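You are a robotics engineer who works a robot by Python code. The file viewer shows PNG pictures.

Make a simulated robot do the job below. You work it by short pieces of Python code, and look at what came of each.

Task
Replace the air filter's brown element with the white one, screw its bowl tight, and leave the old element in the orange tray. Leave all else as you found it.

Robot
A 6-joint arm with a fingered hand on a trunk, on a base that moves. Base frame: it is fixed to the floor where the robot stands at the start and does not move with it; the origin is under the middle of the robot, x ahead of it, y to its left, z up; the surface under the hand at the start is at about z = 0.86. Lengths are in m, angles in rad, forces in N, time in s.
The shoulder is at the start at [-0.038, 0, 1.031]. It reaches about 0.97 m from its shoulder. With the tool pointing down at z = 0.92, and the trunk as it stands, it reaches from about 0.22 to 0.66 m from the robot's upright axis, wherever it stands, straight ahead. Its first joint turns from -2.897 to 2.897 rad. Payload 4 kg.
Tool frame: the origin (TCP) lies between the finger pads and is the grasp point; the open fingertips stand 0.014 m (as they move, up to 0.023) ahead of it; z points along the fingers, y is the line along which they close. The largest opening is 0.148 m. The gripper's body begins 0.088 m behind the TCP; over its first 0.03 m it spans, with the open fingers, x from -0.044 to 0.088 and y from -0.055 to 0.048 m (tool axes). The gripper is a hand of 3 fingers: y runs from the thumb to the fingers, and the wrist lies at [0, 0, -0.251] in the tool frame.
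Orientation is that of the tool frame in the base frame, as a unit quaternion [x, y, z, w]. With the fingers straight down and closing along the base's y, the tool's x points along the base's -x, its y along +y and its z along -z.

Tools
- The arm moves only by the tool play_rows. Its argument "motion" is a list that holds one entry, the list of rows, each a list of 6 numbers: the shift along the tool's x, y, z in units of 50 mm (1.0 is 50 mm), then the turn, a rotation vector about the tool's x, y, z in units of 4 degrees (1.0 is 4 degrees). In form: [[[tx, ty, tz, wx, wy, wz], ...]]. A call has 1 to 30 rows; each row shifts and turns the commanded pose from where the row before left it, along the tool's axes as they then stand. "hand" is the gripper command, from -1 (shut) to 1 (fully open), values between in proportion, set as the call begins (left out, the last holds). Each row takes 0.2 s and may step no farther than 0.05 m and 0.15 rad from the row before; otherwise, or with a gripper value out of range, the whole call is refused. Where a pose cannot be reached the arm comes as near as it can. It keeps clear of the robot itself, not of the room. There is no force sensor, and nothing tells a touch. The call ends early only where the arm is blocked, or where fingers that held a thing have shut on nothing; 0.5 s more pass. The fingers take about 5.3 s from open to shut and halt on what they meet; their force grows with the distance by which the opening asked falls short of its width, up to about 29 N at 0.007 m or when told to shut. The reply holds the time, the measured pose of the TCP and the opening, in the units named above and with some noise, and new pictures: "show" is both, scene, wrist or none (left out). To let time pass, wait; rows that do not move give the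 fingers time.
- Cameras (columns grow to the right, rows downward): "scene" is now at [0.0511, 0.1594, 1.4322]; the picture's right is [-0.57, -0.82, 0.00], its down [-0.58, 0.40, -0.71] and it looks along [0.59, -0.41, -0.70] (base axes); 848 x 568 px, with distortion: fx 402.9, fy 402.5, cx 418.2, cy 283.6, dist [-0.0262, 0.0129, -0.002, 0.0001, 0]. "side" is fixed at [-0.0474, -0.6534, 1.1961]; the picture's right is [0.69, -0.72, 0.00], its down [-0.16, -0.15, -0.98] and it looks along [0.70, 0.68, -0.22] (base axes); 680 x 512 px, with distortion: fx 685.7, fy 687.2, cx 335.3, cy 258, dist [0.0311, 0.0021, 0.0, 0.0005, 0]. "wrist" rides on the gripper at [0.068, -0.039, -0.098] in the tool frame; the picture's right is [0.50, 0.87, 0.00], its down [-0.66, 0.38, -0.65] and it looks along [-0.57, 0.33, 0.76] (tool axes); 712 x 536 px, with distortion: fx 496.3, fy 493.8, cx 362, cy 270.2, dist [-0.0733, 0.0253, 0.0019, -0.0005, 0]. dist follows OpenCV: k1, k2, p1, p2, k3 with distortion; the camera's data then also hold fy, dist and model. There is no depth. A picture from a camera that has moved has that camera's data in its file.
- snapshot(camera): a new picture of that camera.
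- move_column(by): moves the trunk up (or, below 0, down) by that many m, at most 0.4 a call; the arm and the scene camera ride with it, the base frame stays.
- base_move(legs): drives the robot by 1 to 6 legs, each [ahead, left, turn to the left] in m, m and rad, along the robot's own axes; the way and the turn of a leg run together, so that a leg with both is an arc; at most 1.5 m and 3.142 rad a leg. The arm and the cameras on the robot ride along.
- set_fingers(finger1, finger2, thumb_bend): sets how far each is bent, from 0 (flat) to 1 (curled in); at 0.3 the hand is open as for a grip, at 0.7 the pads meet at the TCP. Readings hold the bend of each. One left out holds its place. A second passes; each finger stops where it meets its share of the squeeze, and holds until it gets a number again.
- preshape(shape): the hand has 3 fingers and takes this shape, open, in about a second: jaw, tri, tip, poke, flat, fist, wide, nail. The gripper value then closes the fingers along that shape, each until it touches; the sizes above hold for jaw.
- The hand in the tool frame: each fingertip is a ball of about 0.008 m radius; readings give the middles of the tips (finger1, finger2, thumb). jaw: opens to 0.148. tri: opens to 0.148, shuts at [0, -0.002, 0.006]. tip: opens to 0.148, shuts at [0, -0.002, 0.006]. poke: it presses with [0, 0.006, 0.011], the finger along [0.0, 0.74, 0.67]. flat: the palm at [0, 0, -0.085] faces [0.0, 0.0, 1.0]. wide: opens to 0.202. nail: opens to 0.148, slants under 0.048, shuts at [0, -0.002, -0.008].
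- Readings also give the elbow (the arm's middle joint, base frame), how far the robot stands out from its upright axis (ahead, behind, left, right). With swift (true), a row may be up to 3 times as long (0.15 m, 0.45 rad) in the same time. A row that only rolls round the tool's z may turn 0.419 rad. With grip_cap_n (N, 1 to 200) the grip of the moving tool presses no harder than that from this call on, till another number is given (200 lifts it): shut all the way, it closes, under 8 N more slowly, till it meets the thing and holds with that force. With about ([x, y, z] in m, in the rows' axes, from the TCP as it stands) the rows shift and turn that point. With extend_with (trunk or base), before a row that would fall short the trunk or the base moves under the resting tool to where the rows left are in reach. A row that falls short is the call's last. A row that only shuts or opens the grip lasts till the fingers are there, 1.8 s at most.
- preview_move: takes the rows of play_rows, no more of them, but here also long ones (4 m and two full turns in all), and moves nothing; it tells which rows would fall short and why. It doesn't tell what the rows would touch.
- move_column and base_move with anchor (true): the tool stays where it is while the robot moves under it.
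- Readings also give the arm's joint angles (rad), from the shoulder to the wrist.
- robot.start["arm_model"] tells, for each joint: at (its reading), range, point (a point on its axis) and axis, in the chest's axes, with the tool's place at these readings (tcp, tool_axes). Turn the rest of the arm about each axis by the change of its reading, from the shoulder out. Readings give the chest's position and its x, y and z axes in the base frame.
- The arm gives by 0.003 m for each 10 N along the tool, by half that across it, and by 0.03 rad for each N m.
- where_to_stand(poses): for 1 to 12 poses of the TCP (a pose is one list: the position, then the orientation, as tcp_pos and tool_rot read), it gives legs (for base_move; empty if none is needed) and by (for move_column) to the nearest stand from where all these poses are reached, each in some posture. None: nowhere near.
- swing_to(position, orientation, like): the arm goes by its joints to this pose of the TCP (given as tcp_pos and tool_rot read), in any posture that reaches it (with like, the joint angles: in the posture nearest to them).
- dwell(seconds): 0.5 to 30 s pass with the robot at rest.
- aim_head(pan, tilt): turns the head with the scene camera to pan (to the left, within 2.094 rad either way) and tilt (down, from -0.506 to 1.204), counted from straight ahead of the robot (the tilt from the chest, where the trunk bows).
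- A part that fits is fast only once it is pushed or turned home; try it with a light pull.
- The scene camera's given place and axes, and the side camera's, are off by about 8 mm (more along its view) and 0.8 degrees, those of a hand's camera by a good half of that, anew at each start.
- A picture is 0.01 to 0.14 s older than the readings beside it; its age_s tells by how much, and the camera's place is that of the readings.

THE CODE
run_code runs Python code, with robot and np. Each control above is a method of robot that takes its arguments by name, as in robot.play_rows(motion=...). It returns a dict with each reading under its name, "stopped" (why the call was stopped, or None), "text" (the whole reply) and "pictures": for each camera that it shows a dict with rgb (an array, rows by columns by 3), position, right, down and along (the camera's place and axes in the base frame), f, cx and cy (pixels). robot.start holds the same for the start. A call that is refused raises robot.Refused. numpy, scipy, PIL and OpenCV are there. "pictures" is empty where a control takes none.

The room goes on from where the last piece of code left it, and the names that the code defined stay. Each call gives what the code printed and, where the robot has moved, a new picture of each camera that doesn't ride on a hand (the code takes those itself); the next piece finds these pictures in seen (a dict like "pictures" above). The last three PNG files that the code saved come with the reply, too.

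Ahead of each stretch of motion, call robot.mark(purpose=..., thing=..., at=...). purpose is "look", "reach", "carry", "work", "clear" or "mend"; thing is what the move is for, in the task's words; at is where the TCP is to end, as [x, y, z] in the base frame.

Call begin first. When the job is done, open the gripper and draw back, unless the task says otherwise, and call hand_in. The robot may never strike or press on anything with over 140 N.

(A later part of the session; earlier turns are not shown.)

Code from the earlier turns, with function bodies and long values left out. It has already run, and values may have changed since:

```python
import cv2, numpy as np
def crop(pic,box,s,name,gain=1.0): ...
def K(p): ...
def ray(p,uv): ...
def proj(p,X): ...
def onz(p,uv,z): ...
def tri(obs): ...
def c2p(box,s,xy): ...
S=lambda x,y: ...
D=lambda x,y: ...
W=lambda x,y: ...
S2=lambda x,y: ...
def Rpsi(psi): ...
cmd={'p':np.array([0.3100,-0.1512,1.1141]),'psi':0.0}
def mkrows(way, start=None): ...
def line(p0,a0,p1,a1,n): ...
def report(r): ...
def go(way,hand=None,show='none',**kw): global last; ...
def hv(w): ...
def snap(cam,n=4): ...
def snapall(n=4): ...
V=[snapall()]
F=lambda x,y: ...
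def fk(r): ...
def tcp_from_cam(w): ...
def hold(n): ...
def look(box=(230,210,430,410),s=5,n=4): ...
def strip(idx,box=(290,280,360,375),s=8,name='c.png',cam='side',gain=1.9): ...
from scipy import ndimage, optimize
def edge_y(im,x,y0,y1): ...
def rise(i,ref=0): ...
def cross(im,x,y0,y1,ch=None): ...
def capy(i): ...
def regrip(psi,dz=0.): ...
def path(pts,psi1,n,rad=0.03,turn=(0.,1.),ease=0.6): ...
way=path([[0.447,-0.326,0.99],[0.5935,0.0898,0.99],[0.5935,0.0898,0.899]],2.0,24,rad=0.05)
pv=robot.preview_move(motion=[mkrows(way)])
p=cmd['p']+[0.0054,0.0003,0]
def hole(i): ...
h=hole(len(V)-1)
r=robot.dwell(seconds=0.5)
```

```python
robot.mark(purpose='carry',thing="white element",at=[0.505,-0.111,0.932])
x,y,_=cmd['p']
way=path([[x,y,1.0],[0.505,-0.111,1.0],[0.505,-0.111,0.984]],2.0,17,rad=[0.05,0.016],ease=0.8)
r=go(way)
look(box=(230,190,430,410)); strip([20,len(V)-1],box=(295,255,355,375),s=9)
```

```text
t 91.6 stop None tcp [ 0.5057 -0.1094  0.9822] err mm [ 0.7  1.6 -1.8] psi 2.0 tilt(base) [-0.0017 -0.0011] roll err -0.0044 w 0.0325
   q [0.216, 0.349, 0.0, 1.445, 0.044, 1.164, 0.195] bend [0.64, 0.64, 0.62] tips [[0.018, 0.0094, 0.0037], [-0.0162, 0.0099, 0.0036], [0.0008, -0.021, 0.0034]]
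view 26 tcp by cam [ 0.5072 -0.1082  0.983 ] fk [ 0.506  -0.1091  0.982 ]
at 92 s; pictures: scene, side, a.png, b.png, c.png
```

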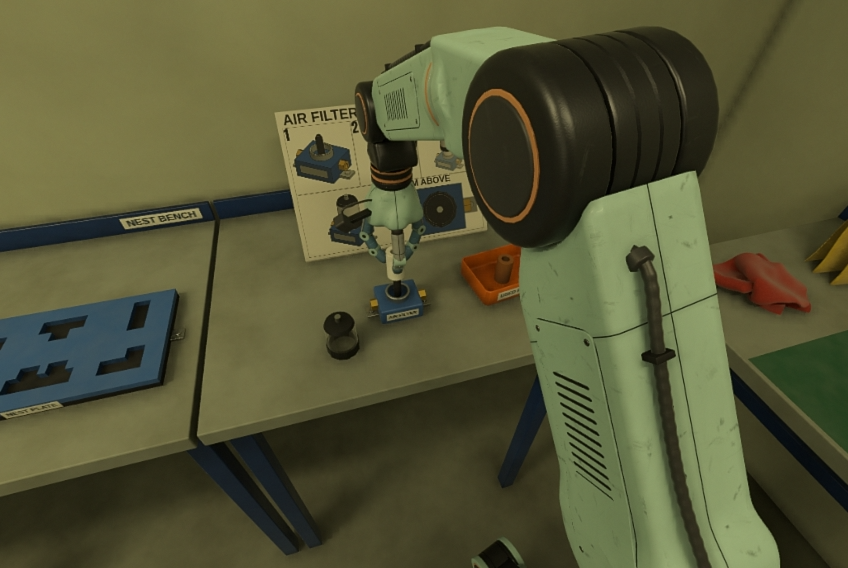

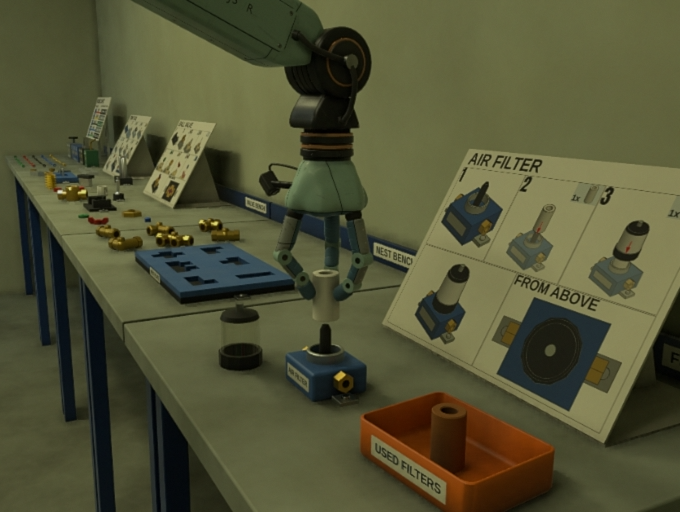

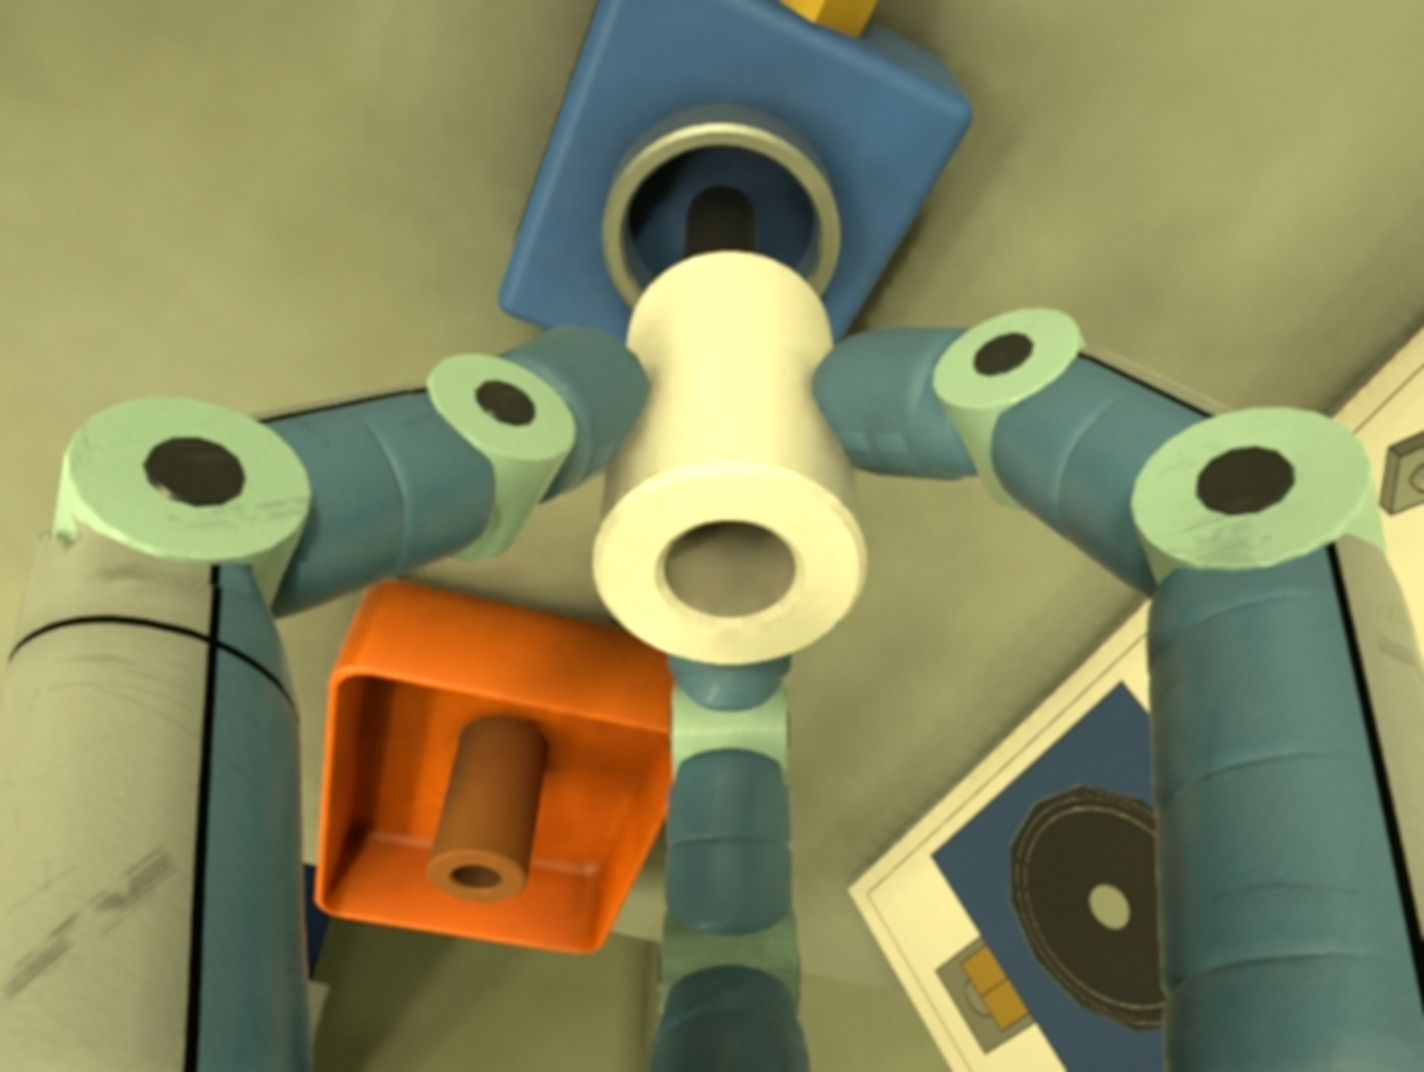

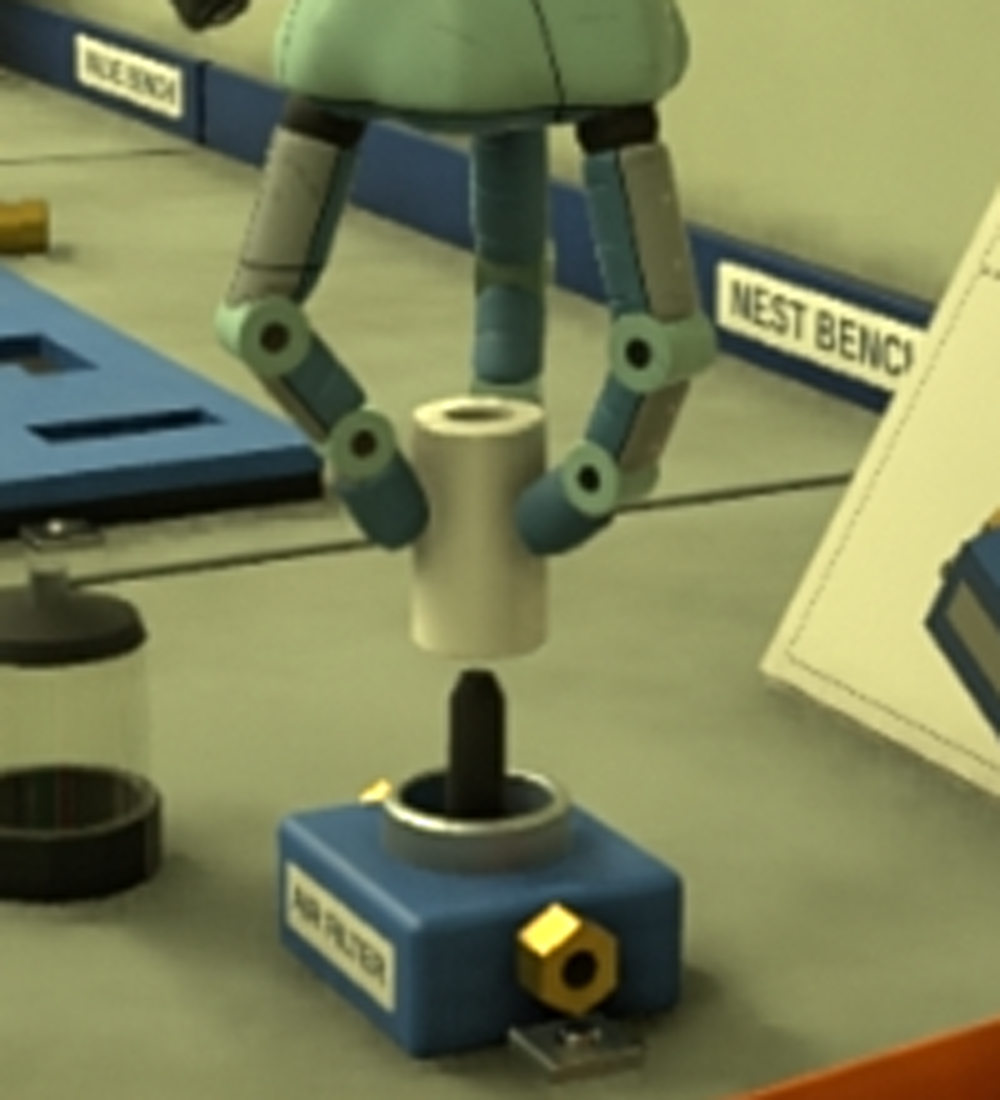

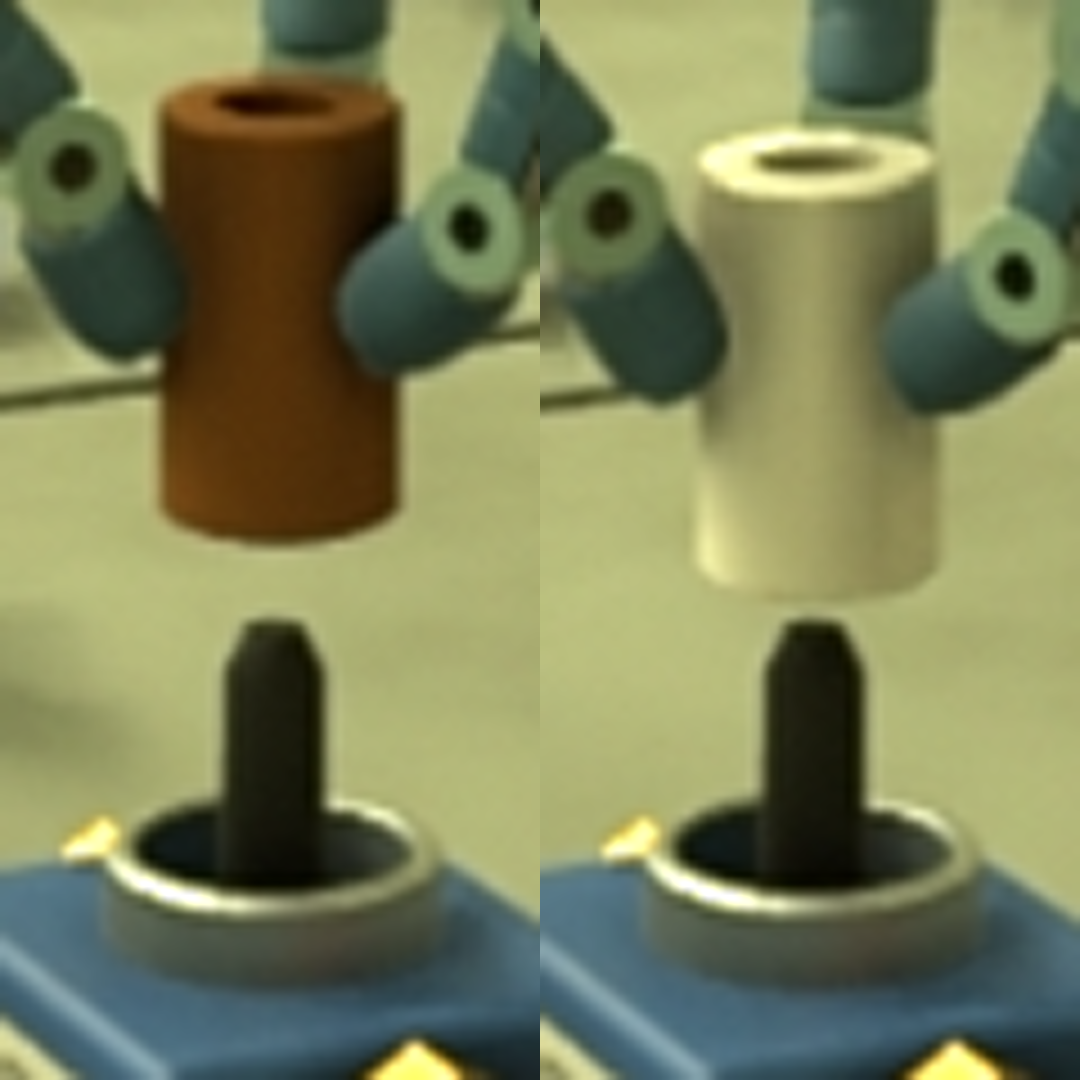

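```python
xy=cmd['p'][:2]+[-0.0012,-0.0006]
robot.mark(purpose='carry',thing="white element",at=[float(xy[0]),float(xy[1]),0.932])
r=go([(np.array([*xy,z]),2.0) for z in (0.981,0.977,0.973,0.969,0.963,0.956,0.949,0.943,0.938)])
look(box=(230,190,430,410)); strip([18,len(V)-1],box=(295,275,355,375),s=9)
```

```text
t 93.8 stop None tcp [ 0.5053 -0.1115  0.9378] err mm [ 1.5  0.1 -0.2] psi 2.0 tilt(base) [-0.0017 -0.0011] roll err -0.0044 w 0.0325
   q [0.216, 0.389, 0.0, 1.515, 0.045, 1.054, 0.188] bend [0.64, 0.64, 0.62] tips [[0.018, 0.0094, 0.0037], [-0.0162, 0.0099, 0.0036], [0.0008, -0.021, 0.0034]]
view 27 tcp by cam [ 0.5042 -0.1105  0.9364] fk [ 0.5045 -0.1109  0.937 ]
at 94 s; pictures: scene, side, a.png, b.png, c.png
```

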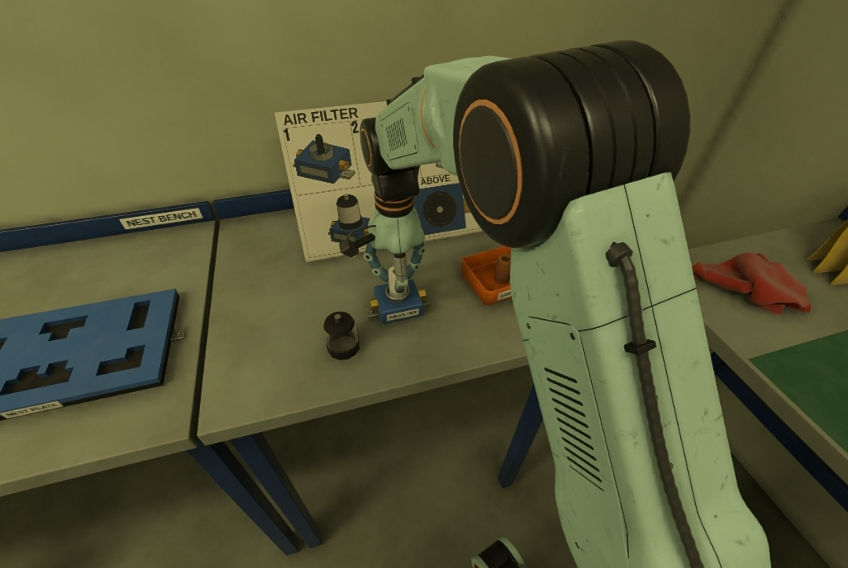

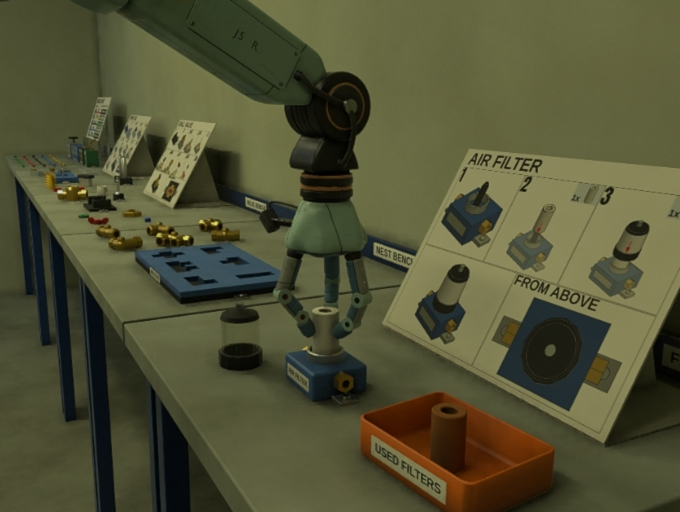

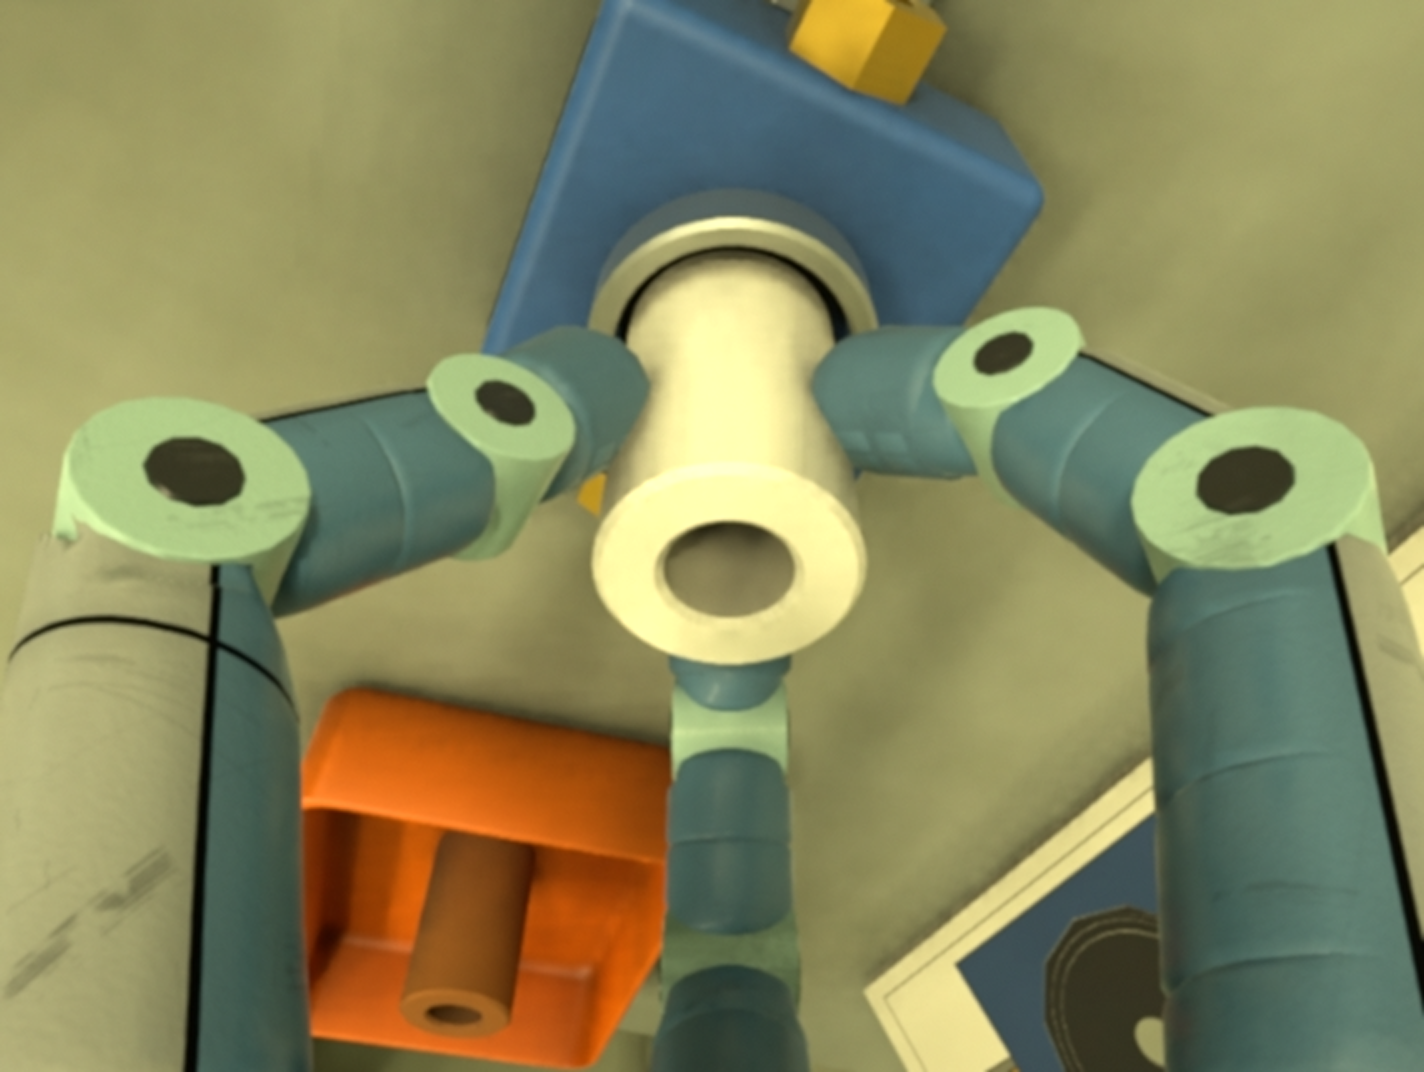

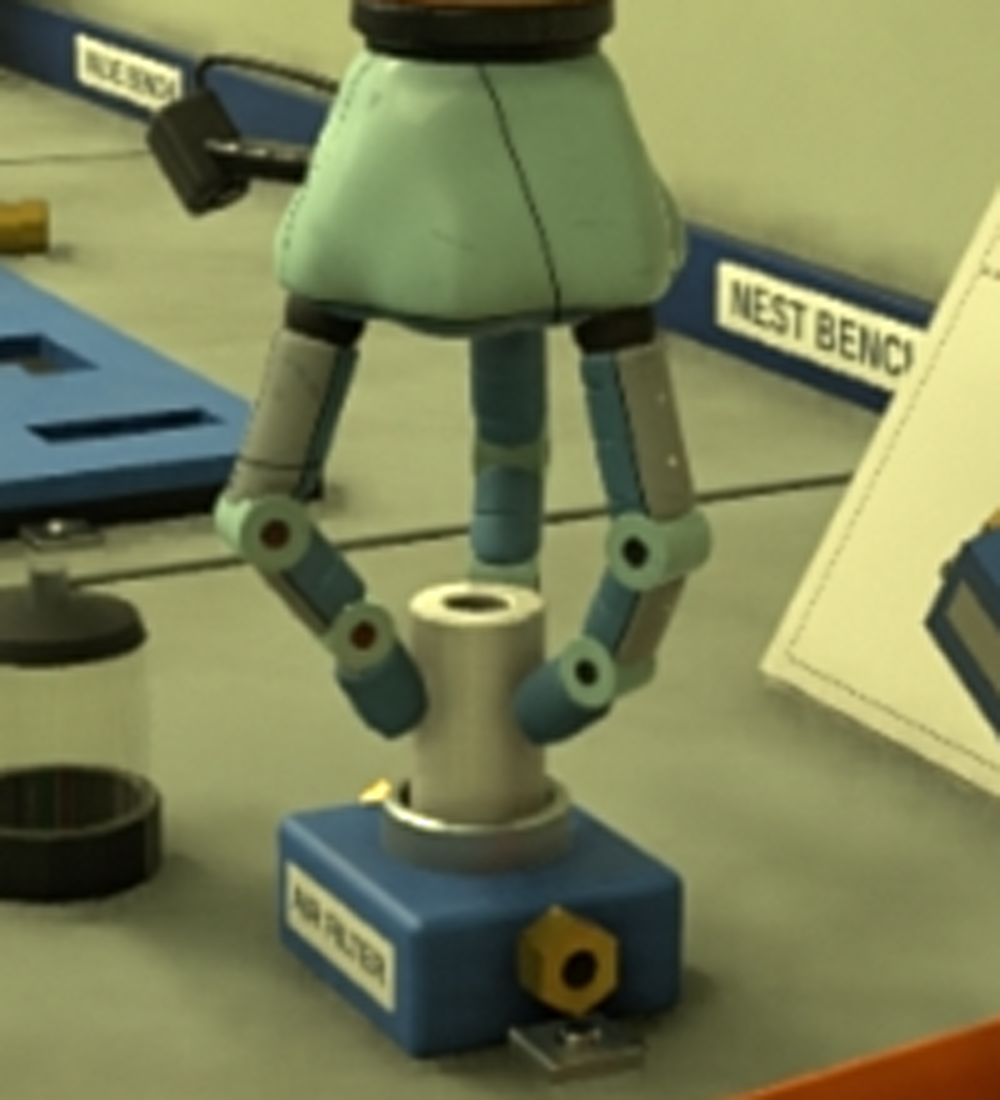

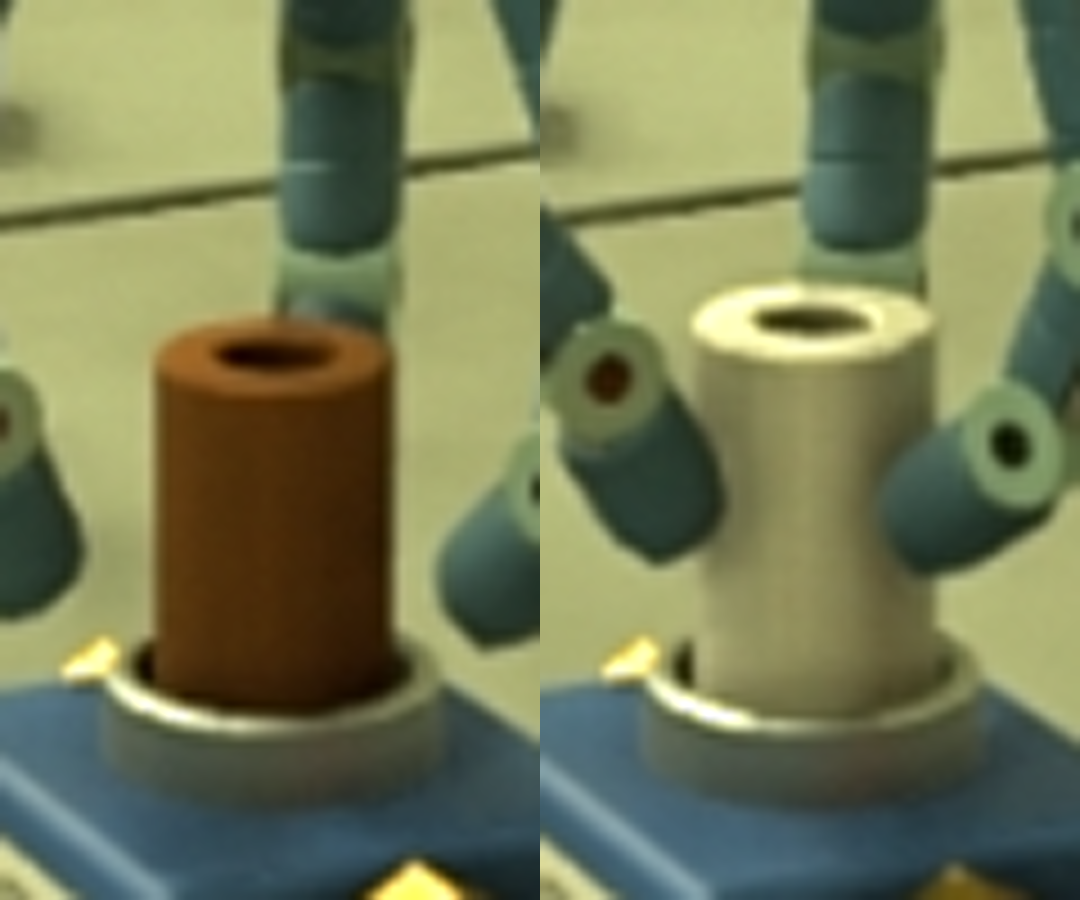

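```python
robot.mark(purpose='work',thing="white element",at=[float(xy[0]),float(xy[1]),0.932])
r=go([(np.array([*xy,z]),2.0) for z in (0.9355,0.933,0.931,0.9295)])
look(box=(230,190,430,410)); strip([18,len(V)-1],box=(295,275,355,375),s=9)
```

```text
t 94.7 stop None tcp [ 0.5053 -0.1112  0.9329] err mm [1.5 0.4 3.4] psi 2.0 tilt(base) [-0.0023 -0.0038] roll err -0.0044 w 0.0325
   q [0.216, 0.394, 0.0, 1.524, 0.047, 1.04, 0.188] bend [0.64, 0.64, 0.62] tips [[0.018, 0.0094, 0.0037], [-0.0162, 0.0099, 0.0036], [0.0008, -0.021, 0.0034]]
view 28 tcp by cam [ 0.5039 -0.1112  0.9318] fk [ 0.5036 -0.1106  0.9316]
at 95 s; pictures: scene, side, a.png, b.png, c.png
```

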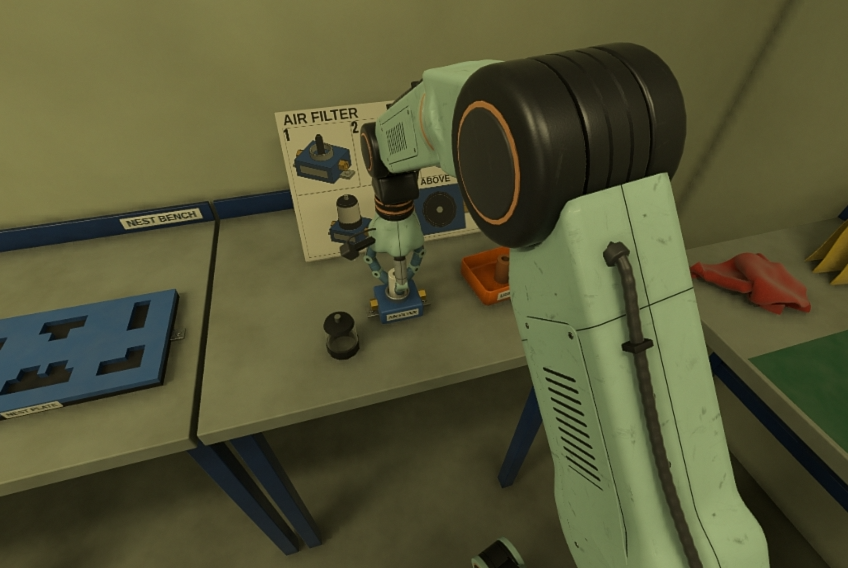

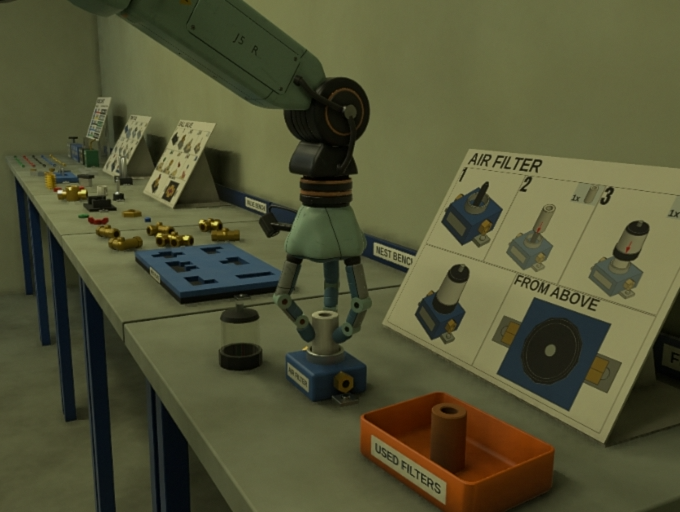

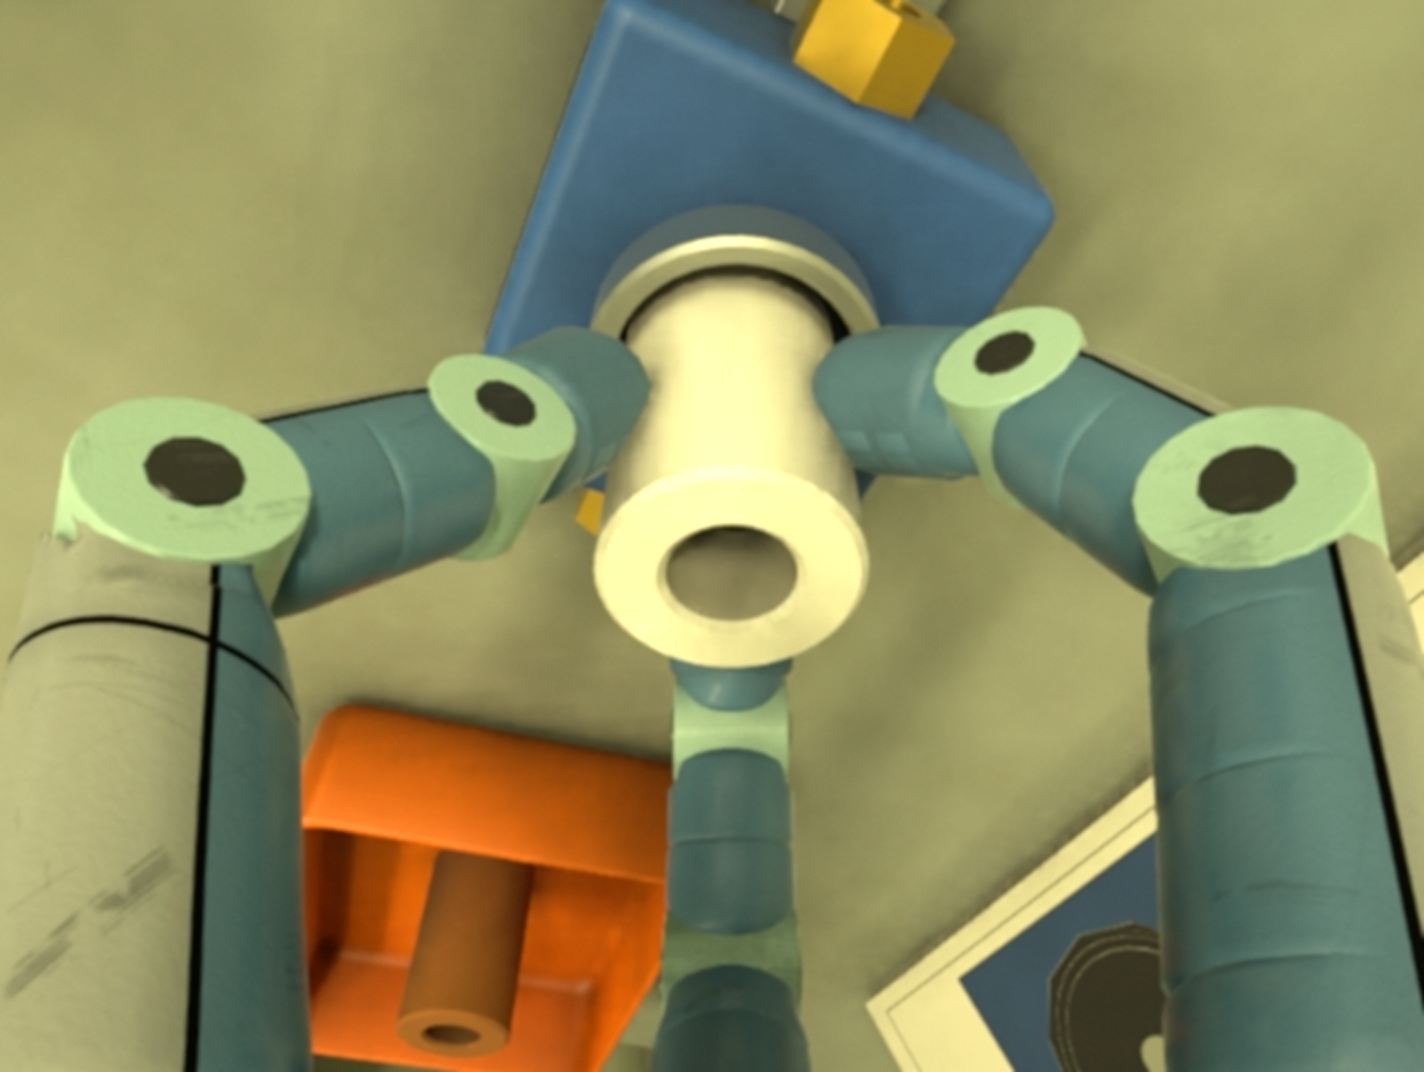

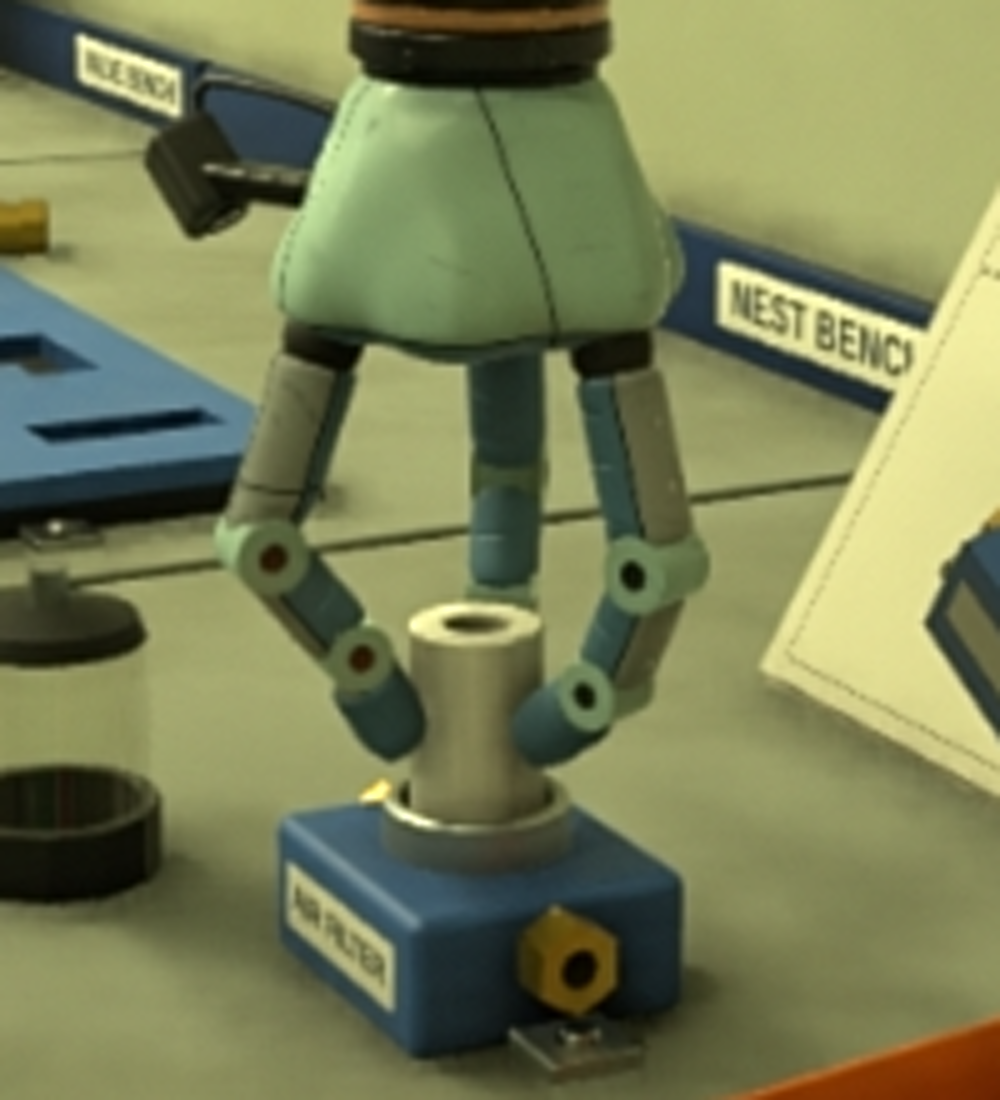

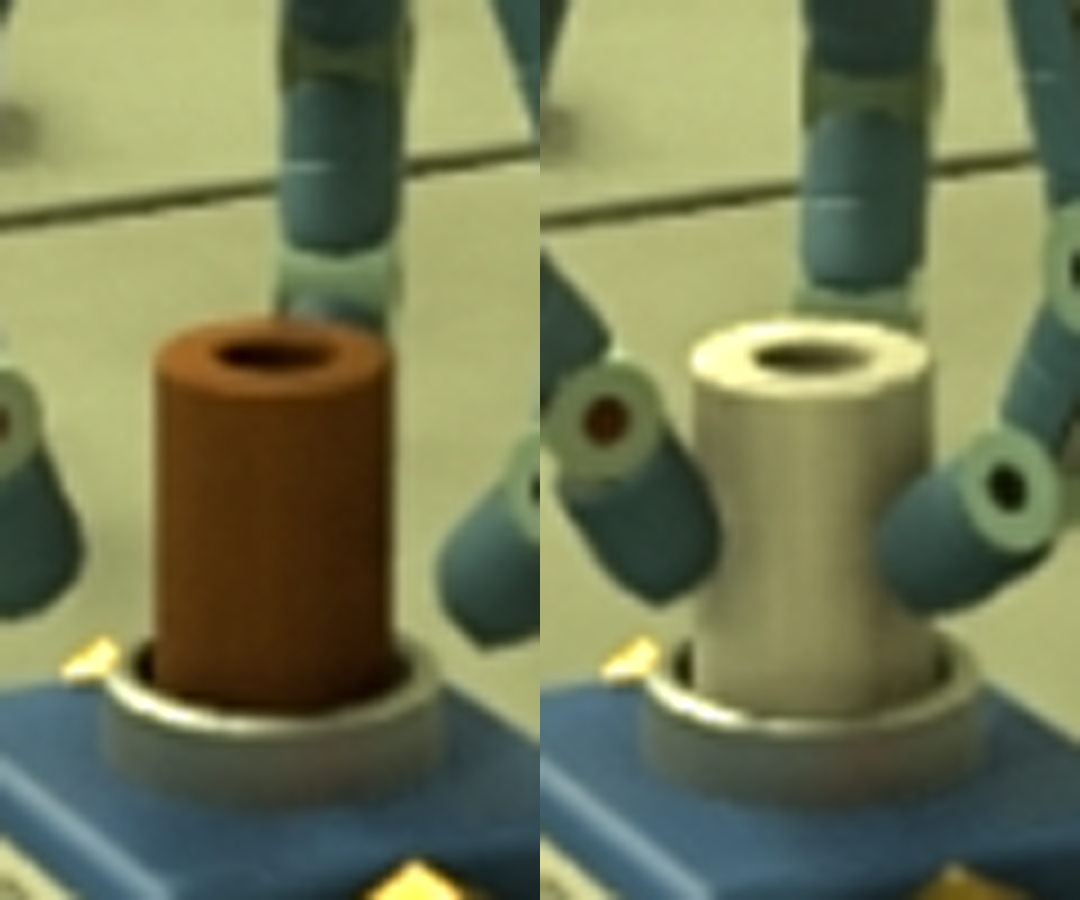

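```python
print(onz(V[17]['wrist'],F(730,384),0.939))
robot.mark(purpose='clear',thing="white element",at=[0.504,-0.111,0.975])
r=go(hold(1),hand=hv(0.052))
robot.mark(purpose='reach',thing="air filter's bowl",at=[0.480,0.021,0.899])
x,y,_=cmd['p']
way=path([[x,y,0.992],[0.480,0.021,0.985],[0.480,0.021,0.899]],0.45,17,rad=[0.03,0.03],turn=(0.15,0.9))
r=go(way,hand=hv(0.072))
look(box=(170,220,390,420))
```

```text
[0.482  0.0218 0.939 ]
t 95.7 stop None tcp [ 0.5043 -0.1108  0.9287] err mm [ 0.5  0.8 -0.8] psi 2.0 tilt(base) [-0.0017 -0.0011] roll err -0.0044 w 0.053
   q [0.216, 0.398, 0.0, 1.527, 0.045, 1.033, 0.188] bend [0.57, 0.57, 0.56] tips [[0.0289, 0.0167, 0.0049], [-0.0288, 0.017, 0.0045], [0.0001, -0.0332, 0.005]]
t 99.5 stop None tcp [0.4804 0.0199 0.8983] err mm [ 0.4 -1.1 -0.7] psi 0.45 tilt(base) [0.0009 0.0039] roll err -0.0066 w 0.0708
   q [-0.042, 0.353, 0.0, 1.7, -0.007, 0.906, -1.082] bend [0.51, 0.51, 0.51] tips [[0.0368, 0.0221, 0.0059], [-0.0379, 0.0219, 0.0064], [0.0005, -0.0439, 0.0053]]
view 29 tcp by cam [0.4774 0.02   0.8987] fk [0.4796 0.0211 0.8973]
at 100 s; pictures: scene, side, a.png, b.png
```

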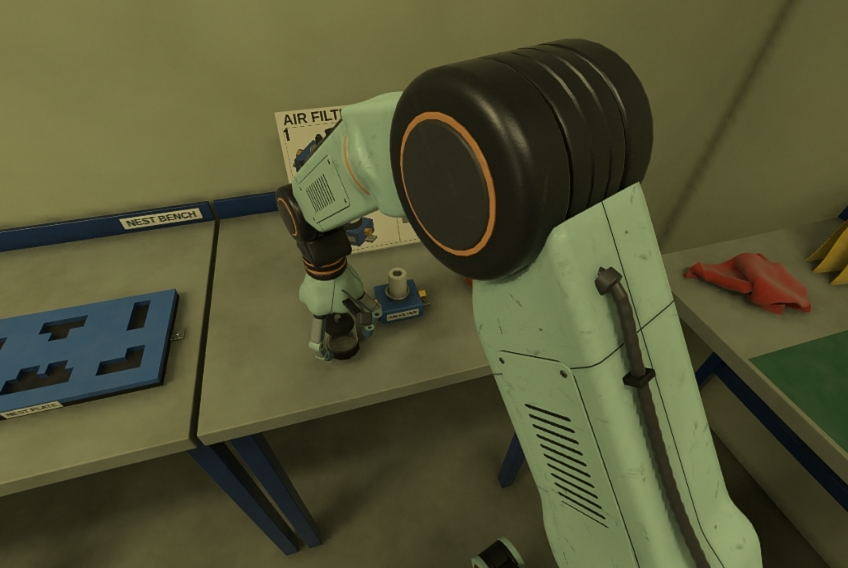

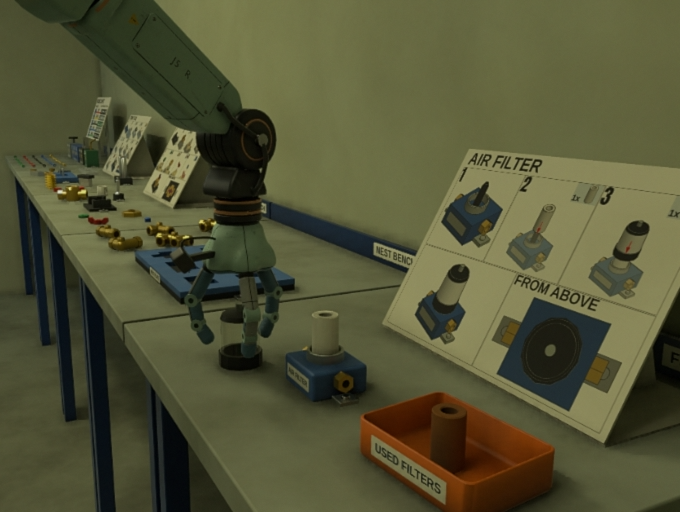

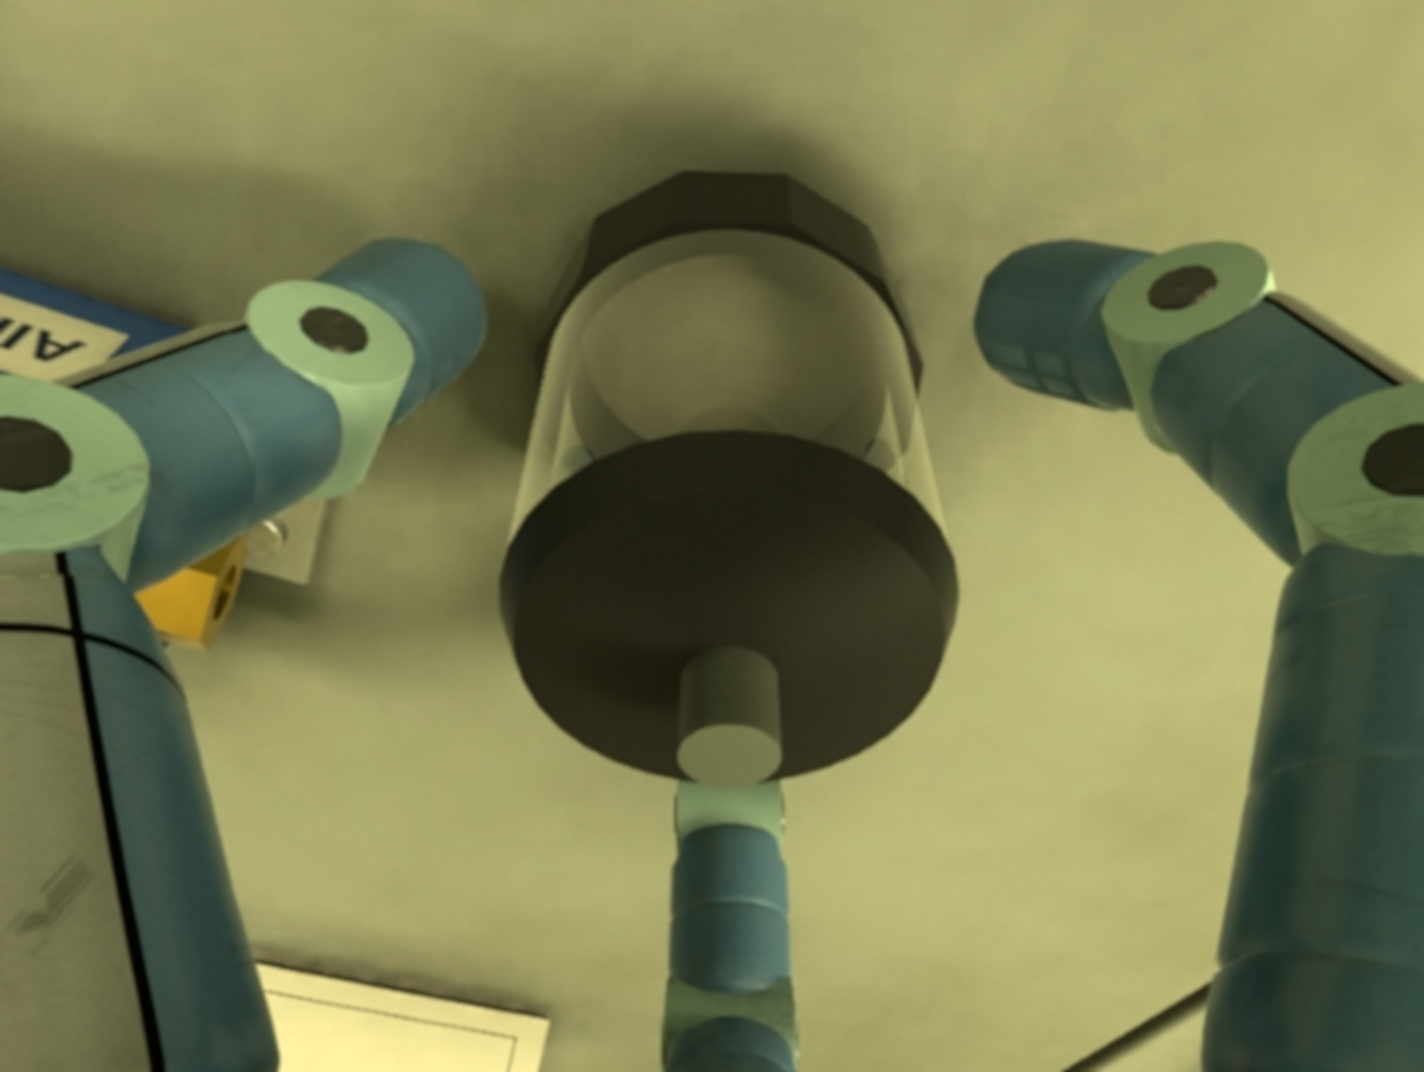

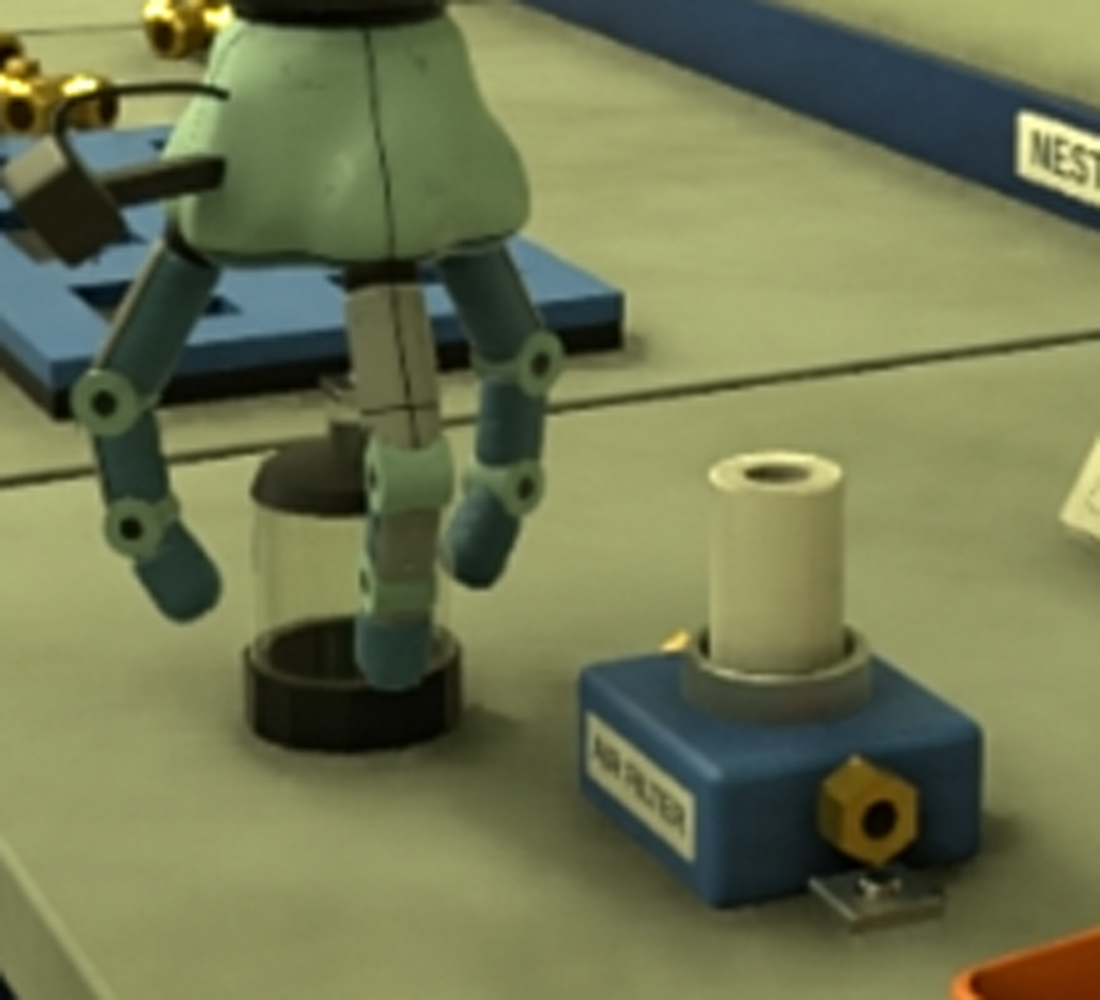

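```python
r=go(hold(1),hand=-1,grip_cap_n=200)
V.append(snapall())
if 0.044<r['grip_width']<0.054:
    robot.mark(purpose='carry',thing="air filter's bowl",at=[0.5045,-0.1108,0.94])
    x,y,_=cmd['p']
    way=path([[x,y,1.015],[0.5045,-0.1108,1.02],[0.5045,-0.1108,0.953]],-1.07,22,rad=[0.05,0.025],turn=(0.1,0.65),ease=0.9)
    r=go(way)
look(box=(230,190,430,410)); strip([0,12,len(V)-1],box=(290,270,360,375))
```

```text
t 101.2 stop None tcp [0.4803 0.0201 0.898 ] err mm [ 0.3 -0.9 -1. ] psi 0.45 tilt(base) [0.0013 0.0059] roll err -0.0042 w 0.0472
   q [-0.042, 0.353, 0.0, 1.7, -0.007, 0.906, -1.08] bend [0.59, 0.58, 0.57] tips [[0.0253, 0.0143, 0.0051], [-0.0259, 0.0162, 0.0054], [0.0001, -0.0304, 0.0054]]
t 106.1 stop None tcp [ 0.5043 -0.1115  0.9532] err mm [-0.2 -0.7  0.2] psi -1.07 tilt(base) [ 0.0027 -0.0007] roll err -0.0023 w 0.0472
   q [0.218, 0.372, 0.0, 1.497, 0.047, 1.089, -2.88] bend [0.59, 0.58, 0.57] tips [[0.0253, 0.0143, 0.0051], [-0.0259, 0.0162, 0.0054], [0.0001, -0.0304, 0.0054]]
view 31 tcp by cam [ 0.5031 -0.1121  0.9525] fk [ 0.5039 -0.1107  0.9522]
at 106 s; pictures: scene, side, a.png, b.png, c.png
```

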